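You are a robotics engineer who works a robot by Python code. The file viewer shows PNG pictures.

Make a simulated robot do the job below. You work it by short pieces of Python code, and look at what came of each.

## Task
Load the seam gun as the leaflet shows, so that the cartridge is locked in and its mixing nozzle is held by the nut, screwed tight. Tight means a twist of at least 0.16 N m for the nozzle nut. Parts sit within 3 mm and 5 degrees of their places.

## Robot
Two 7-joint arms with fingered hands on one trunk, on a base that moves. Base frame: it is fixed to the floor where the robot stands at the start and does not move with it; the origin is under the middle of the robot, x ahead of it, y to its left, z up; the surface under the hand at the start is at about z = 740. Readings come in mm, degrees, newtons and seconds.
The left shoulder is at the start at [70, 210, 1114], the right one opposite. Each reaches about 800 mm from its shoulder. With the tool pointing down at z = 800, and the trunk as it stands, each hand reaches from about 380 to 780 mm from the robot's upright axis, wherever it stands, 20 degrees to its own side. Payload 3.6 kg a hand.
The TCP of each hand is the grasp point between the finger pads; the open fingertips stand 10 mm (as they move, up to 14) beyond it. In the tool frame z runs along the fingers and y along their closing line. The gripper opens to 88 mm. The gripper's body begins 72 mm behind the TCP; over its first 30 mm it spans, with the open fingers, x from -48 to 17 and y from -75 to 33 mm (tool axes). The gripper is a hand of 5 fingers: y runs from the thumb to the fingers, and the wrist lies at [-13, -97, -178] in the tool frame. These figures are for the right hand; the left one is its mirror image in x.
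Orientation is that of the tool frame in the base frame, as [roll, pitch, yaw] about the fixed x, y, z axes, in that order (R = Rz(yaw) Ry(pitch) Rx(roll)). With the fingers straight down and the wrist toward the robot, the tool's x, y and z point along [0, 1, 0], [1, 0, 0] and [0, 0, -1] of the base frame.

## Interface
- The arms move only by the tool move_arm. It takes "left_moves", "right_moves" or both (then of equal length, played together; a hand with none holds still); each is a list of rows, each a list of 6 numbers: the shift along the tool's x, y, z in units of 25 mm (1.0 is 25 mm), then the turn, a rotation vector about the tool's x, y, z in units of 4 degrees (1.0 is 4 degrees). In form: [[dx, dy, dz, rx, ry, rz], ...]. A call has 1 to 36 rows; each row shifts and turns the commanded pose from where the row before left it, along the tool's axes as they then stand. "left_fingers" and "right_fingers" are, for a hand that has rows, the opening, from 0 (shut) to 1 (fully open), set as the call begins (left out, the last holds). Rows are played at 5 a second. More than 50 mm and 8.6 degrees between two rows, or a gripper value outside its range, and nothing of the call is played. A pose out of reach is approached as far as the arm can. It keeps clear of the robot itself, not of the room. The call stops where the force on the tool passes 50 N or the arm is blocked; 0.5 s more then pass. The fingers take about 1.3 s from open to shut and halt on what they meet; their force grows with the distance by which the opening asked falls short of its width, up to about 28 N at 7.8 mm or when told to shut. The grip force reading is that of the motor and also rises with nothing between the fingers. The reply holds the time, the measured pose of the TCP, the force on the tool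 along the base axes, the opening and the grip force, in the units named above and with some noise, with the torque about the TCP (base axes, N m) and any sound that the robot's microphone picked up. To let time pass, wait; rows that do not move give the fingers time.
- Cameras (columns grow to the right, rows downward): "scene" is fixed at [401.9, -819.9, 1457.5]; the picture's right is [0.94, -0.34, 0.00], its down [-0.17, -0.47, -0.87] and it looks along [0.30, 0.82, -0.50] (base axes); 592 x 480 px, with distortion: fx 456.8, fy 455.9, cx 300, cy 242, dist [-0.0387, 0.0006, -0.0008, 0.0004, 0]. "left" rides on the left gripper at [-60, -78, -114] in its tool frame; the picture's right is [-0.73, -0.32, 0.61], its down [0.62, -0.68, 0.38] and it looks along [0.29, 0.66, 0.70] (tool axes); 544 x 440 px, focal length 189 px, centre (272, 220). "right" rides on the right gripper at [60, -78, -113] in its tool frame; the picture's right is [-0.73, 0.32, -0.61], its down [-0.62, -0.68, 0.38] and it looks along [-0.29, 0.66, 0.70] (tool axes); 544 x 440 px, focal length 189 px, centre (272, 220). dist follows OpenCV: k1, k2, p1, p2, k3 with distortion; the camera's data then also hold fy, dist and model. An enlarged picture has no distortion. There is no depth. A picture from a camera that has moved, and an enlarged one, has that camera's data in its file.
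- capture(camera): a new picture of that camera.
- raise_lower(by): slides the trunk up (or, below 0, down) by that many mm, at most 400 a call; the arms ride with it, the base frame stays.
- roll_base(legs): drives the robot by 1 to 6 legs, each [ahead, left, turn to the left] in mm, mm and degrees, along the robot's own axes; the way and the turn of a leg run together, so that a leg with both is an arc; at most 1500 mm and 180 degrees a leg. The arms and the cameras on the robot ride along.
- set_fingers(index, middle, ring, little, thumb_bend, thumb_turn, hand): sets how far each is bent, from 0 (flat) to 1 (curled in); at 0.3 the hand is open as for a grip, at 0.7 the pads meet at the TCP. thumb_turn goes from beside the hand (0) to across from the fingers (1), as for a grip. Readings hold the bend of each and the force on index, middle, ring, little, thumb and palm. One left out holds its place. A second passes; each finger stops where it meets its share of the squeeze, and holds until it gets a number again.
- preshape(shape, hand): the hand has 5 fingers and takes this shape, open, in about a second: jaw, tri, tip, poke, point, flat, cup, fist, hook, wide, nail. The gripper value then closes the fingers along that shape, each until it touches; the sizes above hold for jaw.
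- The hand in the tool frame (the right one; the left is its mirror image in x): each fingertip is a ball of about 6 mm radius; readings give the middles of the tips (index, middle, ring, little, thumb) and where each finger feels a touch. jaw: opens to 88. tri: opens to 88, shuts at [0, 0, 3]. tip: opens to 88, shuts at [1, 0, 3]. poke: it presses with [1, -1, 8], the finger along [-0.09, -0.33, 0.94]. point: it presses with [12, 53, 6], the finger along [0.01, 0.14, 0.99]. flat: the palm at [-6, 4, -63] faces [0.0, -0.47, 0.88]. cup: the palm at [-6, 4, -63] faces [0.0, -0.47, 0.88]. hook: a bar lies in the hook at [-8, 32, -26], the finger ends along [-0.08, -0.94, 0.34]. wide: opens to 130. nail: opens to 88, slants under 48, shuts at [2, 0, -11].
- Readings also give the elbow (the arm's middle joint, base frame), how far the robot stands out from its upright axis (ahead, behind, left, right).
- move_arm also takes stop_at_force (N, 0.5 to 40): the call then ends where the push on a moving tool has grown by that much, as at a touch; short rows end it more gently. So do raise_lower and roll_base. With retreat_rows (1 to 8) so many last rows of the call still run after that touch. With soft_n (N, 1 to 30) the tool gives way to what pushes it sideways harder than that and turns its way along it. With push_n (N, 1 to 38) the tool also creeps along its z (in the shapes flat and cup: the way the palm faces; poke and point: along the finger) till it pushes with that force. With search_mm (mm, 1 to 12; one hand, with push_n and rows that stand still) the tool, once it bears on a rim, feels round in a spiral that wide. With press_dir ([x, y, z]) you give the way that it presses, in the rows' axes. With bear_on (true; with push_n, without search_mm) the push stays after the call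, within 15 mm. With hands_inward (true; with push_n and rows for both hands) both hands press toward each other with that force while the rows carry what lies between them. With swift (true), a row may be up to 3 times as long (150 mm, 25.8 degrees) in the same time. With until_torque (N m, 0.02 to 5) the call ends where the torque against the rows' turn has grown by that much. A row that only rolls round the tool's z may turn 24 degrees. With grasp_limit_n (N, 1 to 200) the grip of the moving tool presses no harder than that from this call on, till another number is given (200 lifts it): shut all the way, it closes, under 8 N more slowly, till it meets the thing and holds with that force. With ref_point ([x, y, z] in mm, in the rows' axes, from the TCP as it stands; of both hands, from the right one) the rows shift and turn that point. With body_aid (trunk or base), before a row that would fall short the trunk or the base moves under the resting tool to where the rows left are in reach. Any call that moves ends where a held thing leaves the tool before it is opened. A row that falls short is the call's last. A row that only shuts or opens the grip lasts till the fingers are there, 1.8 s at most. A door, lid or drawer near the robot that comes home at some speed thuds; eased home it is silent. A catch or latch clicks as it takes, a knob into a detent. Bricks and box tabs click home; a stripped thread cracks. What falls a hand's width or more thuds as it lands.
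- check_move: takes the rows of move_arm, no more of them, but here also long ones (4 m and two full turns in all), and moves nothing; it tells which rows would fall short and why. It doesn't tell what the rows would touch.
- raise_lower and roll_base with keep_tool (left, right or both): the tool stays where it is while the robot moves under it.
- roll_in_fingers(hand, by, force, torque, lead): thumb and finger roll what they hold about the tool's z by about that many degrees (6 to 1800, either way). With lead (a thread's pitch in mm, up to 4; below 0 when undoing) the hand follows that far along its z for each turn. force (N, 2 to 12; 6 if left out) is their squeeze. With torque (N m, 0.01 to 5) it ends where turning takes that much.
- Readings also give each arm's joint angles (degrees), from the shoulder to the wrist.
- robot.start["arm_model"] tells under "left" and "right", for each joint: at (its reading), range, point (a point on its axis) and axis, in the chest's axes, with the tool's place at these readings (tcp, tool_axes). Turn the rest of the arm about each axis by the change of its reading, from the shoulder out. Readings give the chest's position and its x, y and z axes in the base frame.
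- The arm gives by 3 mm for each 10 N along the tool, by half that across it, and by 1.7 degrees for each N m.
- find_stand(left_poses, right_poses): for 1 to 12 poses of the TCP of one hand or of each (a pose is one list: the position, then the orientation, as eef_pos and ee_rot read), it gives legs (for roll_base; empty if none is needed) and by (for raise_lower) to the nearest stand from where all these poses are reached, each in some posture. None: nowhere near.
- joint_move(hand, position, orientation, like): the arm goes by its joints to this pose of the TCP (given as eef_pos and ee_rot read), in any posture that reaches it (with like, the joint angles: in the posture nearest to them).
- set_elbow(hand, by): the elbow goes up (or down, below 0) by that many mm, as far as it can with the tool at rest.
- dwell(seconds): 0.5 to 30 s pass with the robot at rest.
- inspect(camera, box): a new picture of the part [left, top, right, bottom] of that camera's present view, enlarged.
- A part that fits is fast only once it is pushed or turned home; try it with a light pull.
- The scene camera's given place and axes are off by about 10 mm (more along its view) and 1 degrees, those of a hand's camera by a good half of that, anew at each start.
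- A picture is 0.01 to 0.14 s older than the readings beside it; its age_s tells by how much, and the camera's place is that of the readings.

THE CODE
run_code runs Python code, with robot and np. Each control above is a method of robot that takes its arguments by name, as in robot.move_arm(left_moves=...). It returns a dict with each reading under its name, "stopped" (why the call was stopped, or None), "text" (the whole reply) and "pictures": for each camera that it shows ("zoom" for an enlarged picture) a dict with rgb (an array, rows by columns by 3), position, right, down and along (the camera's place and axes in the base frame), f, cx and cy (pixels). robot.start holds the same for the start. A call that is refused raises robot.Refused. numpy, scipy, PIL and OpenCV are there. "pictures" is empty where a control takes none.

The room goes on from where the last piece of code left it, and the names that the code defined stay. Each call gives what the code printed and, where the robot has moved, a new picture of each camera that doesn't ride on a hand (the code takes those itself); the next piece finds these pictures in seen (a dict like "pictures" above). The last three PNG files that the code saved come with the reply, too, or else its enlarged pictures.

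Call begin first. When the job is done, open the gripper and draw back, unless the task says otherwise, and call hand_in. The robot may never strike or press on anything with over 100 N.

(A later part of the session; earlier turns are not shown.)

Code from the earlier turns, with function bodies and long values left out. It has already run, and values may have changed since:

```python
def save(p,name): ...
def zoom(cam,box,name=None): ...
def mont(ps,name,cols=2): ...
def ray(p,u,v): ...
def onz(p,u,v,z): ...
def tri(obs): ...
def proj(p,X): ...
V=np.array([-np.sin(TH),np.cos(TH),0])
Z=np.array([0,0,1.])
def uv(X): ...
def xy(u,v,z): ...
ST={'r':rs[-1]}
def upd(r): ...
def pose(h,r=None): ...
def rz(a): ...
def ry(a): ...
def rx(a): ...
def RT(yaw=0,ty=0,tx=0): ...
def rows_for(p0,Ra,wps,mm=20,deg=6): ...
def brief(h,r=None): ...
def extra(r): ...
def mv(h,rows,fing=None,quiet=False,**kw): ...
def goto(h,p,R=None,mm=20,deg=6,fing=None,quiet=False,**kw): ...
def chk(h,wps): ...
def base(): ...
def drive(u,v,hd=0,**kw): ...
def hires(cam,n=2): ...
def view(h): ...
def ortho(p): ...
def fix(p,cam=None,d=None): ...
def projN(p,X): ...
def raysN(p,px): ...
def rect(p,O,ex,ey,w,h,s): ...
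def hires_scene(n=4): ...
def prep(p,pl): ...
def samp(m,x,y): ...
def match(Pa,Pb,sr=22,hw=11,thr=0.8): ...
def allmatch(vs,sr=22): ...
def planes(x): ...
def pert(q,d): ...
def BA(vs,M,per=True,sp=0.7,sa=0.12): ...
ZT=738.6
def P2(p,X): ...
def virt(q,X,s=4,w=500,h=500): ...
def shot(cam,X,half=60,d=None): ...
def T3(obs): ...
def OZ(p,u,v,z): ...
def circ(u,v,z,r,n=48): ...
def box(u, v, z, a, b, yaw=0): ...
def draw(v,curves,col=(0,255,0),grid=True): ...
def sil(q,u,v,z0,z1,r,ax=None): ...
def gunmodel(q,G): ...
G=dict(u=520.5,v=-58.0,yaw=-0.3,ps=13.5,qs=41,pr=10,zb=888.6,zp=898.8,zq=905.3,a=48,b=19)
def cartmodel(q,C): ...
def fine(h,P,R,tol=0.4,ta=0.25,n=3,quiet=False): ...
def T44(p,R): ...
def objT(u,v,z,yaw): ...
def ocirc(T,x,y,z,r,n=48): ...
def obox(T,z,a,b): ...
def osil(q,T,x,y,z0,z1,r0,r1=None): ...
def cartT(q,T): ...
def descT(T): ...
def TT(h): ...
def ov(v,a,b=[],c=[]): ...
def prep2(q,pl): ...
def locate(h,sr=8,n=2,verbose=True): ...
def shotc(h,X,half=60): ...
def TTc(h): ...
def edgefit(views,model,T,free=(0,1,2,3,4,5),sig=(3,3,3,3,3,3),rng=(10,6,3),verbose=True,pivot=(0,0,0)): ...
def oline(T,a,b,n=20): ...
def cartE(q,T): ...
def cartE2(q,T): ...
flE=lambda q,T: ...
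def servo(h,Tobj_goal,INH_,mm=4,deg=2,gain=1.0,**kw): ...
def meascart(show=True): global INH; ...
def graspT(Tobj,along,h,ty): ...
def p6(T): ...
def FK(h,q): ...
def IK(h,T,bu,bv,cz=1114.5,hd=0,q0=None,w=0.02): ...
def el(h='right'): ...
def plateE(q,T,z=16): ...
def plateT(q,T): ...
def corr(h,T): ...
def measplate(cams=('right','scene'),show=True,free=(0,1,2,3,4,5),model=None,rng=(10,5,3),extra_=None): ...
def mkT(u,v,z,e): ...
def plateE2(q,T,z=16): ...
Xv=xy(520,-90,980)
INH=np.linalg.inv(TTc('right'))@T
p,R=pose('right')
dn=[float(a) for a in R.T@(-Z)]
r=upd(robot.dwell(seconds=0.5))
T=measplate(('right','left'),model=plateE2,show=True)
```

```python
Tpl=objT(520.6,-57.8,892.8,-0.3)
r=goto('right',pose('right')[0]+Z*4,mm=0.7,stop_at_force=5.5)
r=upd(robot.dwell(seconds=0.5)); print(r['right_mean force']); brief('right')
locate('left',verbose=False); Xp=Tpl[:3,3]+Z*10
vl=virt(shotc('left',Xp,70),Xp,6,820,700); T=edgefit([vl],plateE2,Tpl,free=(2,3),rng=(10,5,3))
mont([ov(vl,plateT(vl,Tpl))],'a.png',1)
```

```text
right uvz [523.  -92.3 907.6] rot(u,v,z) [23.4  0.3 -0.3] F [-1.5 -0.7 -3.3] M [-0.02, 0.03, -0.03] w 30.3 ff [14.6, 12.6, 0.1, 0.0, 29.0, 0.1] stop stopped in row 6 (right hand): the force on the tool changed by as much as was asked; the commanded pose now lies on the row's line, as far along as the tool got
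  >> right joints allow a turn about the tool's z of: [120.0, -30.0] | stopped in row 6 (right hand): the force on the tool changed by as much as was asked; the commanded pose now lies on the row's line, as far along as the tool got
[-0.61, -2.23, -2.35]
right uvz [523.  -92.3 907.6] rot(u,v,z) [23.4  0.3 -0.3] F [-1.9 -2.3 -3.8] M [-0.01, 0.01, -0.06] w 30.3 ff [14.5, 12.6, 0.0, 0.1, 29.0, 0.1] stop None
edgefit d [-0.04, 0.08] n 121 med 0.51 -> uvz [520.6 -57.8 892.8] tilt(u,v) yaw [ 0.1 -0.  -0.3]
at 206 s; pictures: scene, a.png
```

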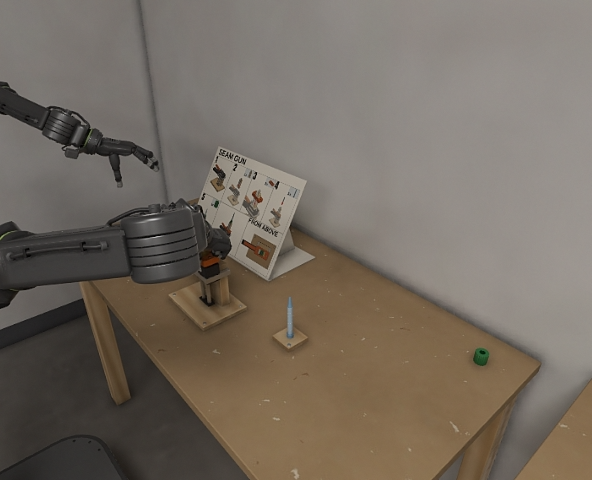

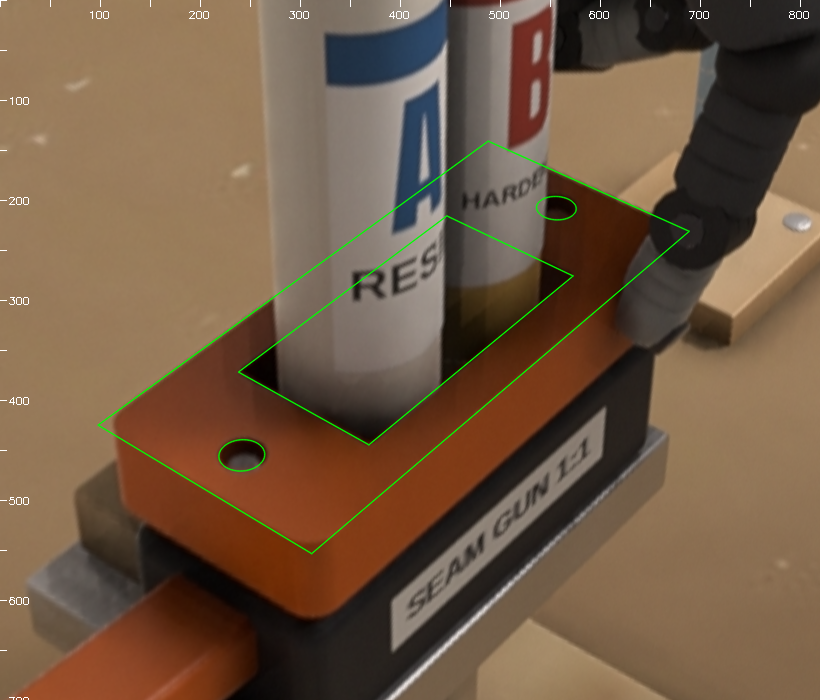

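```python
goto('right',pose('right')[0]-Z*1,mm=1)
mv('right',[[0]*6]*6,0.75)
p,R=pose('right'); goto('right',p+Z*25-V*15,mm=6,stop_at_force=4); goto('right',p+Z*80-V*90,mm=15)
goto('right',xy(530,-300,980),RT(0,0),mm=20,deg=5); el()
upd(robot.dwell(seconds=0.5)); locate('right')
Xn=xy(593,-300,805); qn1=shotc('right',Xn,80)
goto('right',xy(570,-400,930),RT(0,0),mm=20,deg=5); el()
upd(robot.dwell(seconds=0.5)); locate('right'); qn2=shotc('right',Xn,80)
qn3=shot('scene',Xn,80); locate('left'); qn4=shotc('left',Xn,80)
NV=[virt(q,Xn,6,400,900) for q in (qn1,qn2,qn3,qn4)]
mont([draw(v,[]) for v in NV],'a.png',4)
Xv=xy(520,-58,950); vv=[virt(shotc(h,Xv,90),Xv,5,700,900) for h in ('left','right','scene')]
mont([ov(v,[]) for v in vv],'b.png',3)
```

```text
right uvz [523.  -92.3 907.4] rot(u,v,z) [23.4  0.3 -0.3] F [-1.8 -2.4 -0.9] M [-0.02, -0.02, -0.05] w 30.3 ff [14.7, 12.6, 0.1, 0.0, 29.0, 0.1] stop None
  >> right joints allow a turn about the tool's z of: [130.0, -30.0]
right uvz [523.5 -91.8 907.4] rot(u,v,z) [23.4  0.3 -0.2] F [-0.4  0.4 -0.6] M [-0.02, -0.02, 0.0] w 64.9 ff [0.0, 0.0, 0.0, 0.1, 0.0, 0.0] stop None
  >> right joints allow a turn about the tool's z of: [130.0, -30.0]
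right uvz [ 523.1 -106.3  932. ] rot(u,v,z) [23.4  0.4 -0.2] F [-0.5  0.4  0.5] M [0.02, 0.02, 0.0] w 64.9 ff [0.0, 0.1, 0.1, 0.1, 0.0, 0.0] stop None
  >> right joints allow a turn about the tool's z of: [120.0, -20.0]
right uvz [ 522.2 -184.6  987.1] rot(u,v,z) [23.4  0.2 -0.2] F [-0.2 -0.   0.1] M [0.01, -0.01, -0.01] w 64.9 ff [0.1, 0.1, 0.1, 0.0, 0.0, 0.0] stop None
  >> right joints allow a turn about the tool's z of: [100.0, -110.0]
right uvz [ 529.8 -300.1  977.5] rot(u,v,z) [ 0.1  0.4 -0.2] F [-0.3 -0.2 -0.2] M [0.0, 0.0, 0.03] w 64.9 ff [0.0, 0.1, 0.0, 0.0, 0.0, 0.1] stop None
  >> right joints allow a turn about the tool's z of: [70.0, -90.0]
   elbow [ 181.4 -470.  1174.2] [123.9, 70.7, -122.3, 111.5, 74.5, -58.4, 46.1]
locate right n 487 276 med px 0.13 dpos [-0.3 -0.2  0.4] drot [-0.03, -0.03, -0.03]
right uvz [ 571.4 -401.4  931.7] rot(u,v,z) [ 0.2 -0.3  0.1] F [-0.   0.8 -0.7] M [0.03, -0.01, 0.02] w 64.9 ff [0.0, 0.0, 0.0, 0.0, 0.0, 0.0] stop None
  >> right joints allow a turn about the tool's z of: [90.0, -70.0]
   elbow [ 187.8 -467.  1151.9] [114.2, 72.0, -121.6, 91.1, 83.2, -46.1, 23.5]
locate right n 213 35 med px 0.11 dpos [0.4 0.3 0.5] drot [-0.01, -0.05, 0.03]
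locate left n 480 328 med px 0.13 dpos [-0.4 -0.8  0.4] drot [0.04, -0.05, -0.02]
at 217 s; pictures: scene, a.png
```

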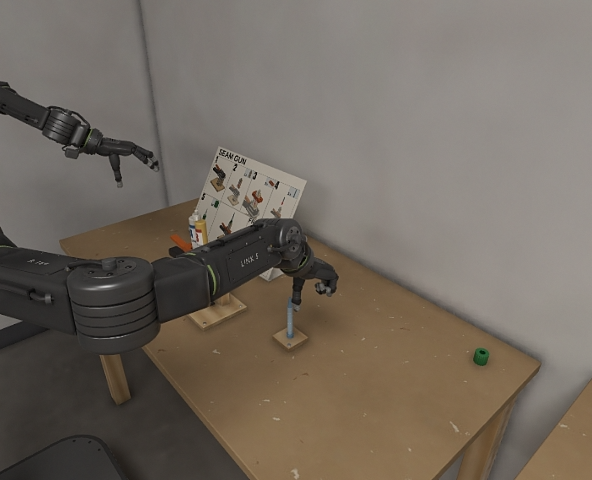

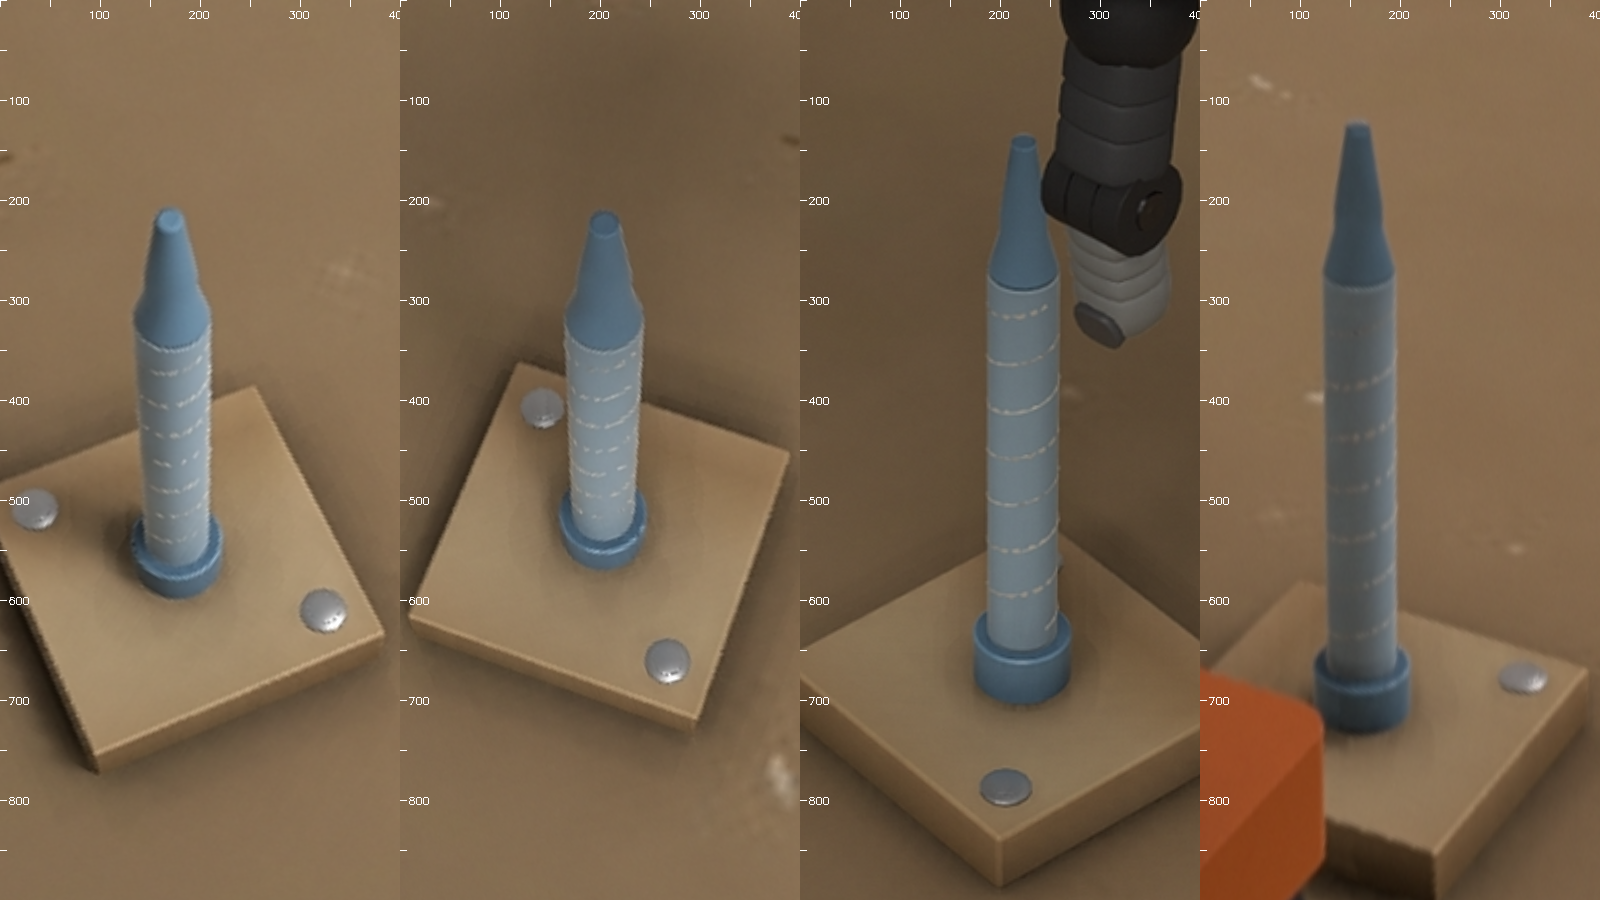

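```python
n=NV
tip=T3([(n[0],168,220),(n[1],204,223),(n[2],223,141),(n[3],157,126)]); print('tip',tip)
print('collar top',T3([(n[0],177,546),(n[1],203,517),(n[2],222,634),(n[3],162,665)]))
print('block corner',T3([(n[0],383,634),(n[1],296,718),(n[2],202,836)]))
def nozT(q,T): return osil(q,T,0,0,10,86,5.9)+osil(q,T,0,0,0,9,8)+[ocirc(T,0,0,0,8),ocirc(T,0,0,9,8),ocirc(T,0,0,87,5.9),ocirc(T,0,0,112,2)]
def nozE(q,T,lo=14,hi=84): return osil(q,T,0,0,lo,hi,5.9)+[c[::3] for c in osil(q,T,0,0,1,8,8)]
Tn=objT(tip[0][0],tip[0][1],ZT+12,0)
Tn=edgefit(NV,nozE,Tn,free=(0,1,3,4),rng=(6,3))
mont([draw(v,nozT(v,Tn)) for v in NV],'a.png',4)
```

```text
tip (array([ 599.5, -298. ,  864.6]), [0.2, 0.2, 0.1, 0.1])
collar top (array([ 599.1, -298.1,  759.7]), [0.9, 0.3, 0.4, 0.5])
block corner (array([ 570. , -327.6,  750.4]), [0.4, 0.2, 0.5])
edgefit d [-0.12, 0.09, 0.27, 0.0] n 214 med 0.61 -> uvz [ 599.4 -297.9  750.6] tilt(u,v) yaw [0.3 0.  0. ]
at 217 s; pictures: a.png
```

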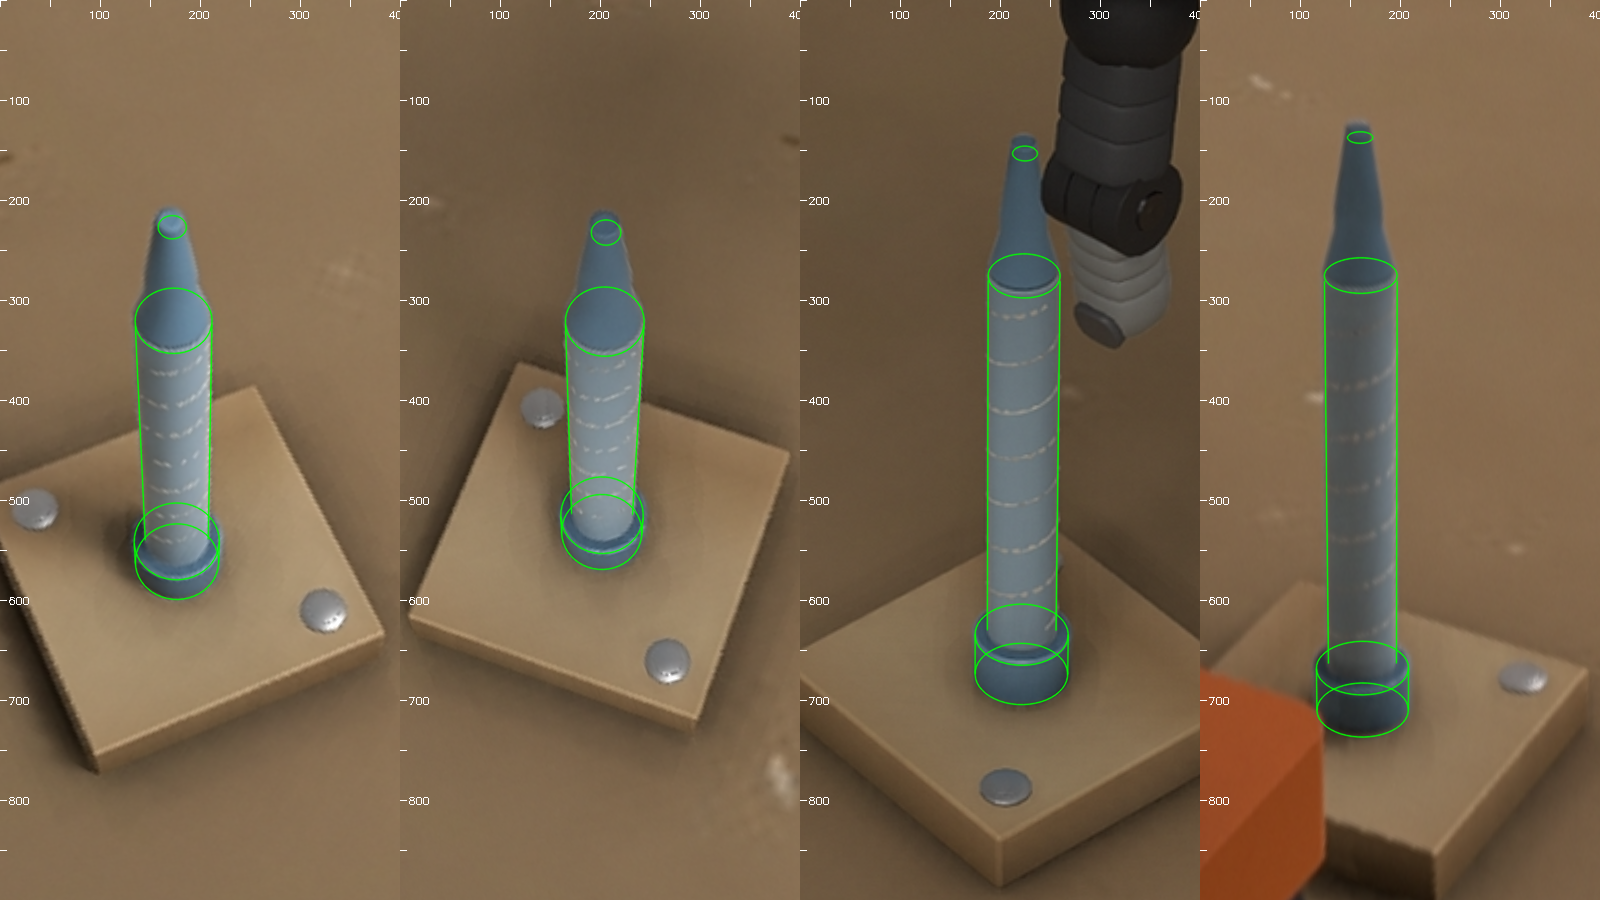

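```python
Tn=objT(599.3,-298.0,750.6,0)
def nozT(q,T): return osil(q,T,0,0,10,87,5.85)+osil(q,T,0,0,0,9,8.2)+[ocirc(T,0,0,0,8.2),ocirc(T,0,0,9,8.2),ocirc(T,0,0,88,5.85),ocirc(T,0,0,114,2)]
b=base()[0]
for lean in (50,70):
  for yaw in (-60,-40,-20,0):
    s=''
    for P in (xy(599.3,-298,823),xy(520.5,-58,1080)):
        q,e,m,elb=IK('right',T44(P,RT(yaw,lean)),b[0],b[1],1112); s+=' | err %.1f m %.0f el %s q %s'%(e,m,elb.round(),q.round())
    print(lean,yaw,s)
    print('    ',chk('right',[(xy(570,-370,900),RT(yaw,lean)),(xy(599.3,-298,823),RT(yaw,lean)),(xy(599.3,-298,900),RT(yaw,lean)),(xy(560,-200,1110),RT(yaw,lean)),(xy(520.5,-58,1110),RT(yaw,lean)),(xy(520.5,-58,1078),RT(yaw,lean))]).split('\n')[0])
```

```text
50 -60  | err 0.0 m 24 el [ 147. -325.  847.] q [ 11.  26.  -5. 104.   3. -57.  91.] | err 10.6 m 0 el [ 283. -322. 1288.] q [ 132.   30. -117.  125.   61.  -81.  172.]
     right hand would fall short: row 7, 8 (row 7: joint 6, 7 at its end (1 is at the shoulder); short by 11.0 mm and 0.0 degrees; another posture of the arm reaches the last pose; with body_aid the robot looks for a place from which the rows are in reach)
50 -40  | err 0.4 m 0 el [ 239. -445. 1124.] q [ 101.   59. -142.   97.  164.   26.    8.] | err 0.1 m 11 el [ 274. -384. 1233.] q [ 122.   44. -110.  129.   49.  -70.  155.]
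     every row is in reach
50 -20  | err 0.1 m 27 el [ 220. -456. 1088.] q [  86.   64. -120.   84.   31.    5.  122.] | err 0.0 m 18 el [ 261. -426. 1154.] q [102.  55. -89. 126.  54. -56. 122.]
     every row is in reach
50 0  | err 0.0 m 29 el [ 213. -412.  956.] q [ 36.  49. -31.  65. 108. -52.  -3.] | err 0.0 m 28 el [ 255. -433. 1122.] q [ 91.  57. -78. 116.  79. -45.  83.]
     every row is in reach
70 -60  | err 0.1 m 10 el [ 184. -450.  995.] q [ 43.  63. -75. 100. 154.  46.   4.] | err 37.9 m 0 el [ 289. -393. 1176.] q [ 107.   46. -102.  134.   28.  -81.  172.]
     right hand would fall short: row 8, 9 (row 8: joint 6, 7 at its end (1 is at the shoulder); short by 101.0 mm and 1.0 degrees; another posture of the arm reaches the last pose; with body_aid the robot looks for a place from which the rows are in reach)
70 -40  | err 0.1 m 39 el [ 184. -462. 1024.] q [ 53.  67. -86.  92. 125.  21.  32.] | err 0.2 m 5 el [ 280. -411. 1084.] q [ 81.  51. -76. 136.  19. -76. 154.]
     every row is in reach
70 -20  | err 0.0 m 53 el [ 205. -453. 1030.] q [ 60.  64. -93.  75.  35.  23. 119.] | err 0.0 m 14 el [ 243. -421. 1010.] q [ 54.  52. -45. 130.  38. -54. 119.]
     every row is in reach
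70 0  | err 0.1 m 17 el [ 230. -382.  935.] q [ 36.  41. -22.  48. 122. -64. -14.] | err 0.0 m 26 el [ 237. -437. 1041.] q [ 62.  57. -52. 118.  78. -34.  82.]
     every row is in reach
at 217 s; pictures: scene
```

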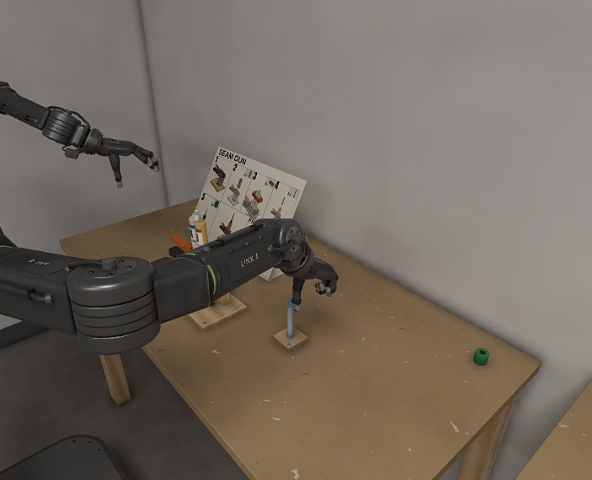

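```python
Rn=RT(-20,70); Pn=xy(599.3,-298,816)-3*Rn[:,2]
wp=[(xy(575,-400,900),RT(-10,35)),(Pn-55*Rn[:,2],Rn),(Pn,Rn)]
t=chk('right',wp); print(t)
if t.startswith('every'):
    goto('right',*wp[0],mm=15,deg=5,fing=0.5); el(); goto('right',*wp[1],mm=12,deg=5); el()
upd(robot.dwell(seconds=0.5)); locate('right')
Xn=xy(599,-298,810); vv=[virt(shotc(h,Xn,85),Xn,5,600,850) for h in ('right','scene','left')]
mont([draw(v,nozT(v,Tn)) for v in vv],'a.png',3); print(ST['r']['right_fingertips'])
```

```text
every row is in reach
right fingertips at the last pose, as now bent (base frame): [[704.0, -61.0, 822.0], [704.0, -67.0, 809.0], [660.0, -118.0, 813.0], [659.0, -127.0, 806.0], [625.0, -66.0, 816.0]]
right uvz [ 575.4 -398.   899.1] rot(u,v,z) [ 34.9  -0.1 -10. ] F [-0.1  0.4 -0.3] M [-0.04, 0.0, -0.02] w 43.2 ff [0.0, 0.1, 0.0, 0.1, 0.0, 0.0] stop None
  >> right joints allow a turn about the tool's z of: [100.0, -60.0]
   elbow [ 172.9 -474.7 1114.8] [94.9, 75.6, -110.6, 78.9, 129.1, -33.2, 2.5]
right uvz [ 580.6 -348.5  836.3] rot(u,v,z) [ 70.1   0.3 -19.7] F [-0.5 -1.   0.5] M [-0.01, 0.0, 0.02] w 43.2 ff [0.1, 0.0, 0.0, 0.0, 0.0, 0.0] stop None
  >> right joints allow a turn about the tool's z of: [110.0, -50.0]
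   elbow [ 160.3 -454.7  993.5] [27.4, 65.2, -44.7, 72.9, 165.1, -29.1, -24.4]
locate right n 694 583 med px 0.08 dpos [-1.2 -1.2 -0. ] drot [-0.0, 0.1, -0.01]
[[7.1, 28.0, 4.0], [-6.8, 27.4, 3.1], [-20.6, -5.8, -45.9], [-30.4, -6.6, -52.3], [-0.3, -29.5, 1.5]]
at 222 s; pictures: scene, a.png
```

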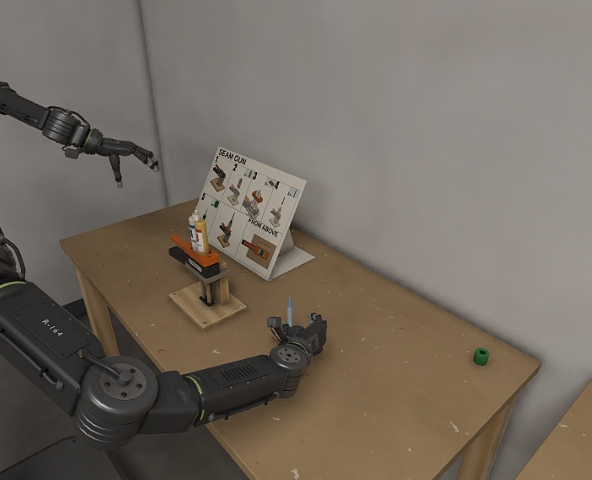

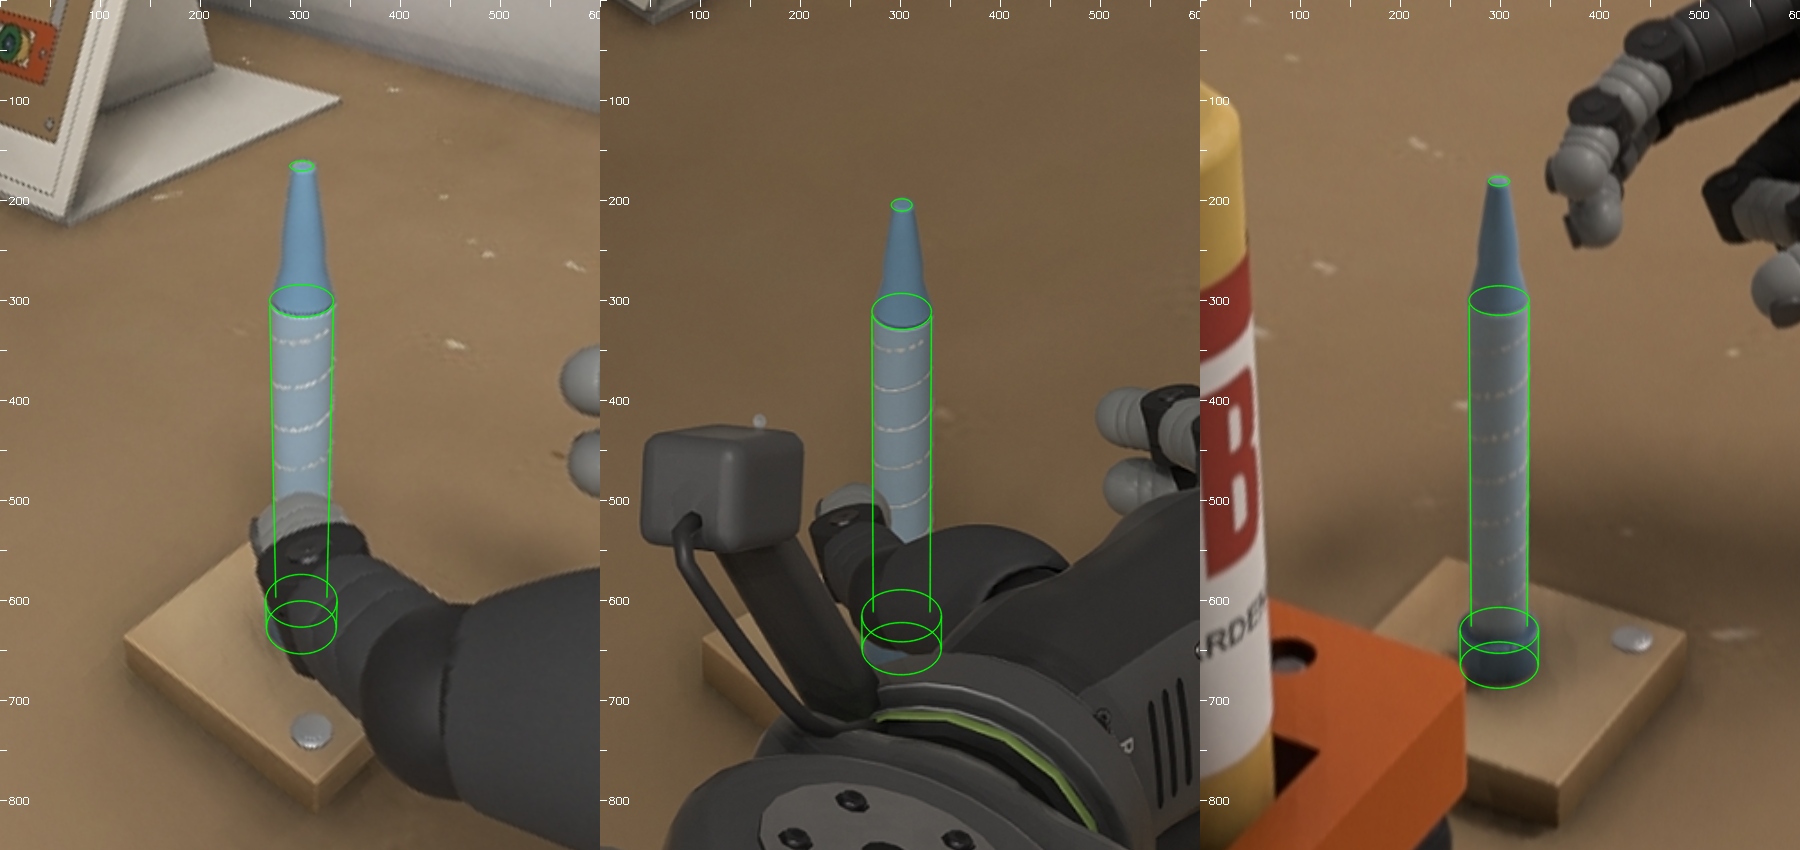

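```python
r=upd(robot.set_elbow(hand='right',by=60)); brief('right'); el(); extra(r)
P,R=corr('right',T44(Pn,Rn))
t=chk('right',[(P,R)]); print(t.split('\n')[0])
if t.startswith('every'):
    goto('right',P-8*R[:,2],R,mm=6,stop_at_force=3); upd(robot.dwell(seconds=0.5)); locate('right')
    P,R=corr('right',T44(Pn,Rn)); goto('right',P,R,mm=3,stop_at_force=3); upd(robot.dwell(seconds=0.5)); el(); locate('right')
    print('nozzle point in tool',(np.linalg.inv(TTc('right'))@np.append(xy(599.3,-298,816),1))[:3])
vv=[virt(shotc(h,Xn,85),Xn,5,600,850) for h in ('right','scene','left')]
mont([draw(v,nozT(v,Tn)) for v in vv],'a.png',3)
```

```text
right uvz [ 580.9 -348.5  836.5] rot(u,v,z) [ 70.1   0.3 -19.7] F [-0.5  0.3 -0.6] M [0.03, -0.0, 0.0] w 43.2 ff [0.0, 0.0, 0.1, 0.1, 0.0, 0.1] stop None
   elbow [ 160.3 -454.7  993.5] [27.5, 65.2, -44.8, 72.9, 165.1, -29.1, -24.4]
  >> right hand out of reach, approached as far as the arm can: row 1
every row is in reach
right uvz [ 596.9 -306.8  819.6] rot(u,v,z) [ 69.8   0.  -20.3] F [-0.3 -0.2 -0.4] M [-0.01, 0.01, 0.01] w 43.2 ff [0.0, 0.0, 0.0, 0.0, 0.0, 0.0] stop None
  >> right joints allow a turn about the tool's z of: [110.0, -50.0]
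locate right n 680 588 med px 0.08 dpos [-1.2 -1.6 -0. ] drot [0.05, 0.16, 0.08]
right uvz [ 600.1 -298.3  817.1] rot(u,v,z) [ 69.9   0.1 -20.2] F [-0.4  0.8 -0.4] M [-0.01, -0.01, -0.01] w 43.2 ff [0.1, 0.0, 0.1, 0.1, 0.0, 0.1] stop None
  >> right joints allow a turn about the tool's z of: [110.0, -50.0]
   elbow [ 166.  -427.   948.1] [22.0, 55.0, -33.0, 74.9, 141.4, -24.7, -10.6]
locate right n 533 463 med px 0.07 dpos [ 0.3 -1.6 -1.1] drot [-0.02, 0.11, -0.0]
nozzle point in tool [ 0.4 -1.6  1.3]
at 227 s; pictures: scene, a.png
```

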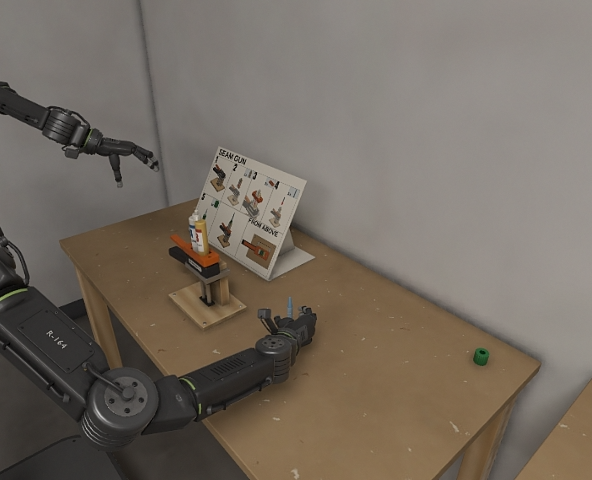

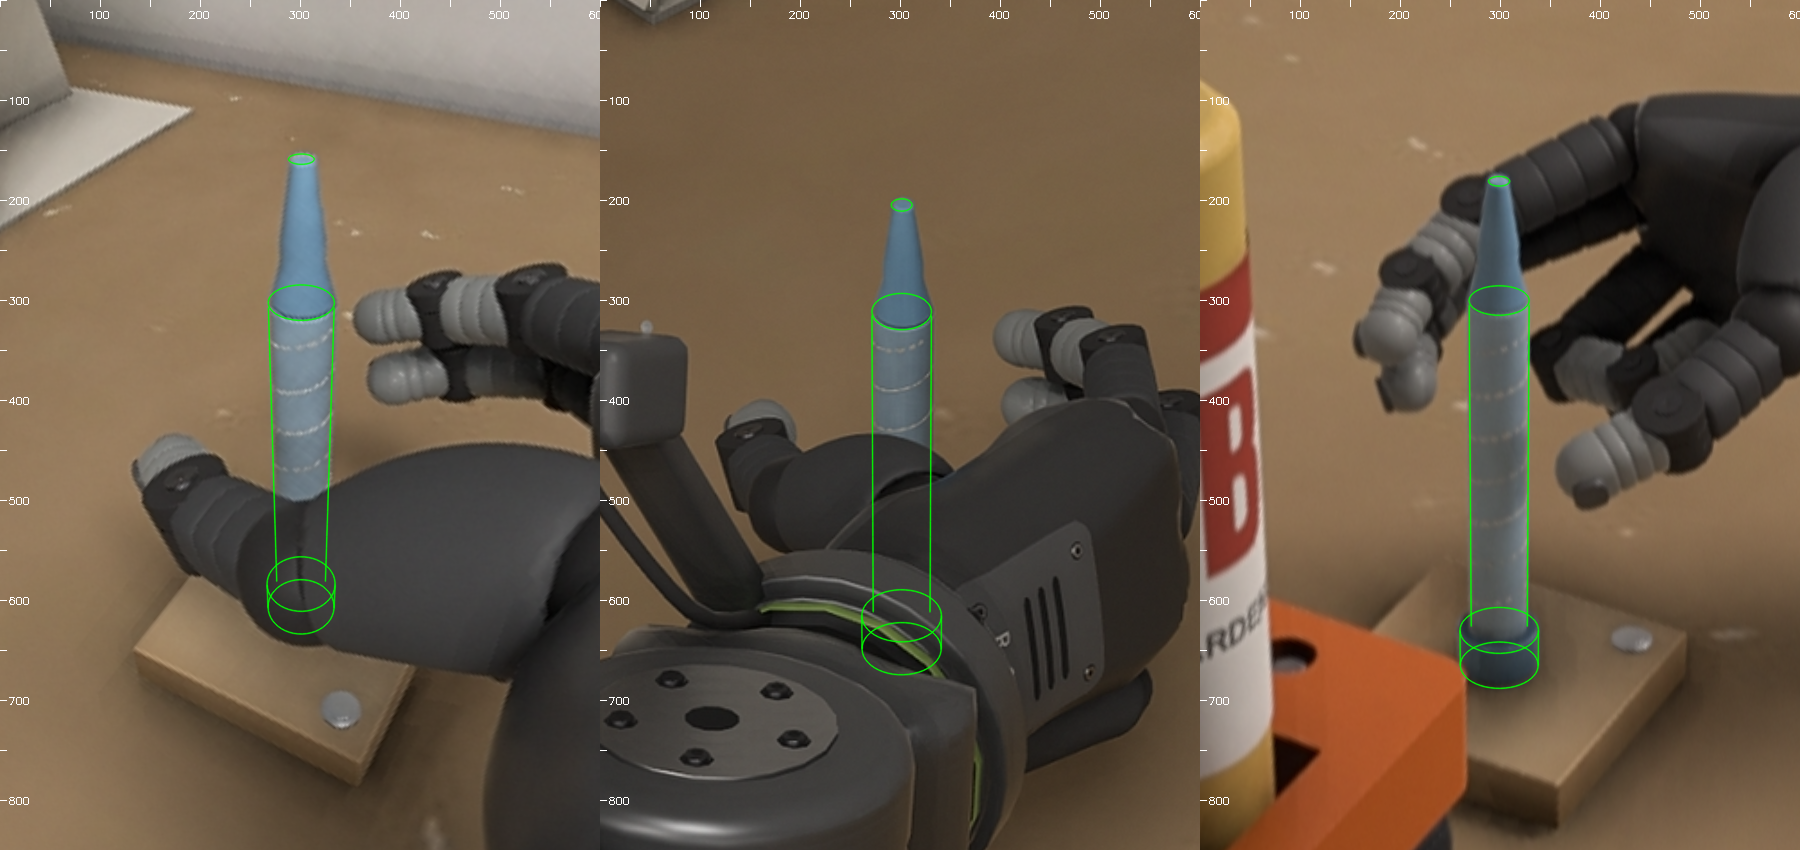

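```python
mv('right',[[0,-1.2/25,-1.4/25,0,0,0]]+[[0]*6]*3,0.26)
print('nozzle point in tool',(np.linalg.inv(TTc('right'))@np.append(xy(599.3,-298,816),1))[:3],ST['r']['right_fingertips'])
r=mv('right',[[0]*6]*8,0.0,grasp_limit_n=4); print(r['right_fingertips'],r.get('right_touch'))
r=mv('right',[[0]*6]*4,0.0,grasp_limit_n=10); print(r['right_fingertips'],r.get('right_touch'))
locate('right')
vv=[virt(shotc(h,Xn,85),Xn,5,600,850) for h in ('right','scene','left')]
mont([draw(v,nozT(v,Tn)) for v in vv],'a.png',3)
```

```text
right uvz [ 597.2 -299.1  817.7] rot(u,v,z) [ 69.8   0.  -20.3] F [-0.5  0.6  1. ] M [-0.01, -0.03, 0.03] w 23.7 ff [0.1, 0.0, 0.0, 0.1, 0.0, 0.0] stop None
  >> right joints allow a turn about the tool's z of: [110.0, -50.0]
nozzle point in tool [0.5 0.7 3.2] [[6.4, 14.6, 2.4], [-6.7, 15.5, 2.7], [-21.2, -6.6, -46.8], [-29.5, -6.8, -52.1], [0.0, -16.4, 2.3]]
right uvz [ 597.2 -299.2  817.7] rot(u,v,z) [ 69.8   0.  -20.3] F [ 0.6  0.3 -0.6] M [-0.03, 0.01, 0.0] w 4.4 ff [1.9, 3.0, 0.0, 0.1, 4.7, 0.0] stop None
  >> right joints allow a turn about the tool's z of: [110.0, -50.0]
[[7.1, 6.2, 4.2], [-6.1, 9.2, 3.1], [-20.8, -5.1, -51.9], [-30.1, -6.2, -55.5], [-0.4, -11.7, 2.8]] [[5.9, 3.5, 0.1], [-6.6, 4.2, 4.5], None, None, [0.2, -6.8, 1.5]]
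right uvz [ 597.3 -299.2  817.6] rot(u,v,z) [ 69.8   0.  -20.3] F [ 0.5 -0.4 -0.1] M [-0.01, 0.0, -0.02] w 4.4 ff [4.5, 6.0, 0.0, 0.0, 10.2, 0.1] stop None
  >> right joints allow a turn about the tool's z of: [110.0, -50.0]
[[7.1, 6.2, 4.2], [-6.0, 8.9, 3.9], [-21.2, -4.2, -55.1], [-31.0, -5.2, -59.8], [1.1, -10.9, 3.1]] [[6.2, 4.8, 0.6], [-7.4, 4.9, 3.9], None, None, [0.4, -7.0, 1.8]]
locate right n 674 587 med px 0.08 dpos [-1.7 -1.1 -0.3] drot [0.06, 0.15, 0.02]
at 231 s; pictures: scene, a.png
```

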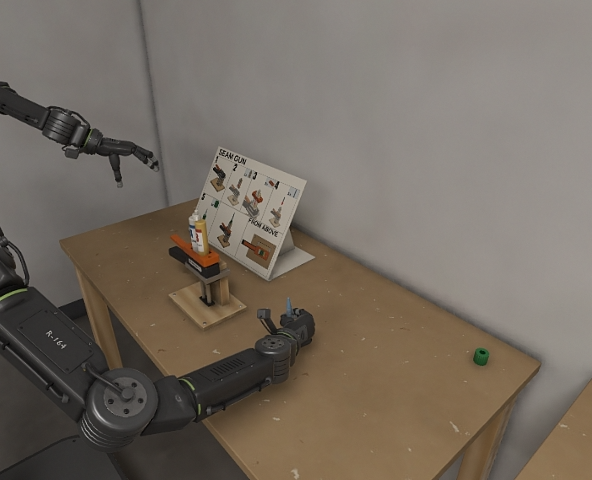

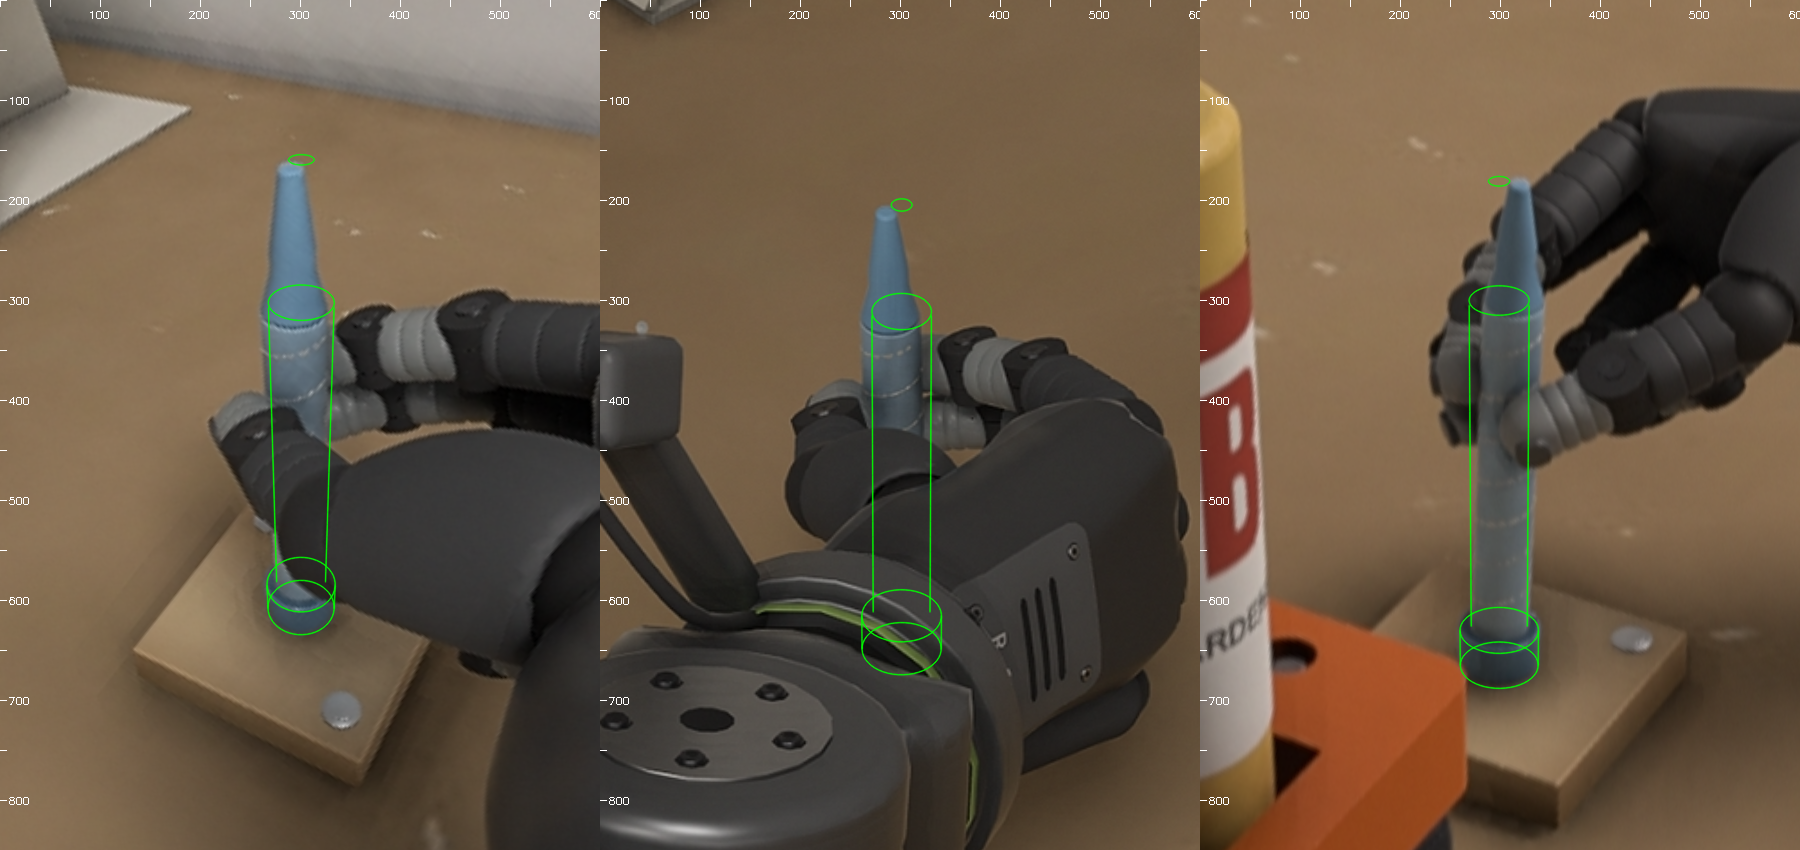

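```python
def nozE(q,T,segs=((12,50),(80,87))):
    cs=[]
    for lo,hi in segs: cs+=[c[::(1 if hi-lo>15 else 3)] for c in osil(q,T,0,0,lo,hi,5.85)]
    return cs+[c[::3] for c in osil(q,T,0,0,1,8,8.2)]+[c[::2] for c in osil(q,T,0,0,97,113,3.9,2.15)]
def nozE2(q,T):
    cs=nozE(q,T)
    return cs if np.linalg.norm(q['position']-T[:3,3])>190 and q['position']@V>0 else cs[2:4]+cs[6:]
T0=mkT(599.3,-298,750.6,[0,-2.2,0])
T=edgefit(vv,nozE2,T0,free=(0,1,3,4),rng=(6,3)); INH=np.linalg.inv(TTc('right'))@T
p,R=pose('right'); goto('right',p+Z*30,mm=2,stop_at_force=6)
def measnoz(cams=('right','scene','left'),show=True,rng=(12,6,3),free=(0,1,3,4),ex=None,model=None,hc=55):
    upd(robot.dwell(seconds=0.5))
    for h in cams:
        if h!='scene': locate(h,verbose=False,sr=10)
    T0=TTc('right')@INH; Xp=T0[:3,3]+Z*hc
    vv=[virt(shotc(h,Xp,85),Xp,5,500,850) for h in cams]
    T=edgefit(vv,model or nozE2,T0,free=free,rng=rng)
    if show: mont([ov(v,nozT(v,T),ex(v) if ex else []) for v in vv],'a.png',3)
    return T
T=measnoz(); print(ST['r']['right_fingertips'],ST['r'].get('right_touch'))
```

```text
edgefit d [-0.08, 0.1, 0.23, 0.12] n 151 med 0.73 -> uvz [ 599.2 -297.9  750.6] tilt(u,v) yaw [ 0.2 -2.1  0. ]
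right uvz [ 597.1 -299.1  847. ] rot(u,v,z) [ 70.4  -0.2 -20.2] F [0.2 0.7 0. ] M [-0.01, -0.02, -0.02] w 4.1 ff [4.3, 5.9, 0.0, 0.0, 10.5, 0.0] stop None
  >> right joints allow a turn about the tool's z of: [110.0, -60.0]
edgefit d [-3.9, 2.56, 2.45, 1.81] n 150 med 0.8 -> uvz [ 597.  -294.7  780.4] tilt(u,v) yaw [ 3.2 -0.7  0.2]
[[7.1, 6.2, 4.2], [-6.0, 7.5, 4.2], [-21.2, -4.2, -55.1], [-31.0, -5.2, -59.8], [1.1, -10.9, 3.1]] [[5.7, 4.0, 0.9], [-6.2, 4.9, 3.3], None, None, [0.0, -7.0, 1.9]]
at 235 s; pictures: scene, a.png
```

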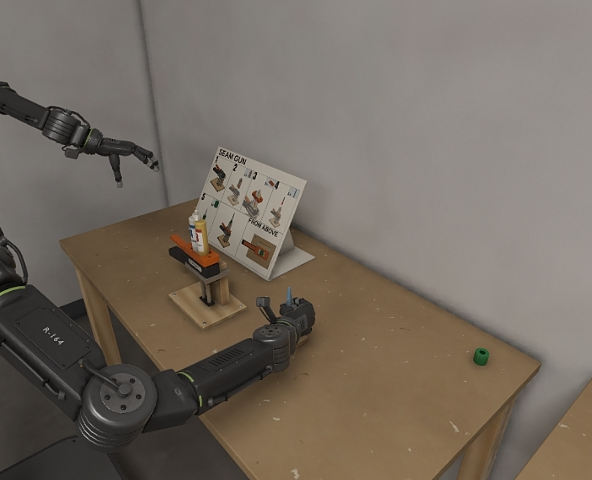

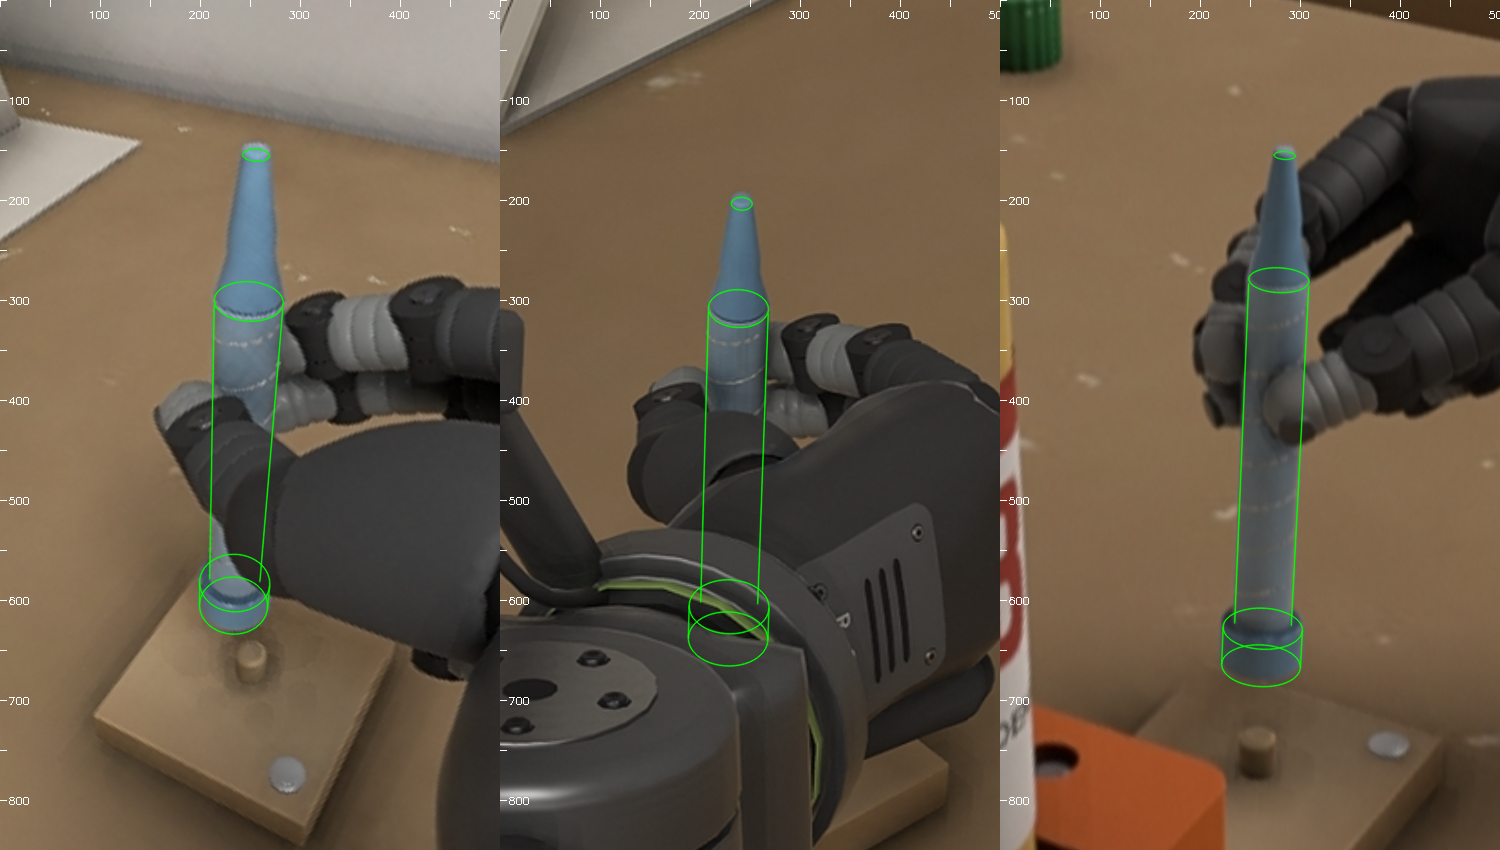

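```python
INH=np.linalg.inv(TTc('right'))@T
wp=[(xy(590,-290,1000),RT(-15,70)),(xy(560,-200,1115),RT(-10,70)),(xy(522,-100,1115),RT(-5,70))]
t=chk('right',wp); print(t.split('\n')[0])
if t.startswith('every'):
    for w in wp: goto('right',*w,mm=20,deg=5); el()
T=measnoz(show=True)
Xs=xy(520.5,-58.3,1010); sv=[virt(shotc(h,Xs,30),Xs,10,500,500) for h in ('right','scene','left')]
def spT(q,T): return osil(q,T,0,0,0,9,3.8)+osil(q,T,0,0,-13,0,9.8)+[ocirc(T,0,0,0,9.8),ocirc(T,0,0,9.5,3.8)]
Ts=objT(520.5,-58.3,1007,0)
mont([ov(v,spT(v,Ts)) for v in sv],'b.png',3)
```

```text
every row is in reach
right uvz [ 589.3 -290.1  998.3] rot(u,v,z) [ 69.8   0.1 -14.9] F [ 0.9 -0.9 -0.3] M [0.03, -0.01, -0.02] w 4.1 ff [4.3, 5.8, 0.1, 0.0, 10.3, 0.0] stop None
  >> right joints allow a turn about the tool's z of: [80.0, -80.0]
   elbow [ 161.9 -477.  1051.7] [42.7, 73.5, -43.5, 92.8, 128.8, -27.5, 23.7]
right uvz [ 561.3 -199.8 1116.7] rot(u,v,z) [70.1 -0.1 -9.9] F [ 0.7  0.4 -0.1] M [-0.0, -0.03, 0.03] w 4.9 ff [3.7, 5.9, 0.0, 0.0, 9.6, 0.1] stop None
  >> right joints allow a turn about the tool's z of: [90.0, -100.0]
   elbow [ 180.3 -472.  1084.2] [66.4, 73.6, -52.3, 107.3, 105.2, -33.1, 60.4]
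right uvz [ 522.2  -97.9 1114.1] rot(u,v,z) [69.9 -0.  -4.9] F [ 0.3 -0.6 -0.1] M [-0.0, -0.03, 0.03] w 4.8 ff [3.5, 5.9, 0.0, 0.0, 9.3, 0.1] stop None
  >> right joints allow a turn about the tool's z of: [110.0, -20.0]
   elbow [ 210.6 -456.4 1079.6] [69.3, 67.2, -55.5, 120.1, 82.5, -33.3, 85.6]
edgefit d [0.23, 2.96, 2.0, -0.85] n 87 med 0.45 -> uvz [ 519.4  -91.3 1046.7] tilt(u,v) yaw [ 4.7 -1.3 15.5]
at 242 s; pictures: scene, a.png, b.png
```

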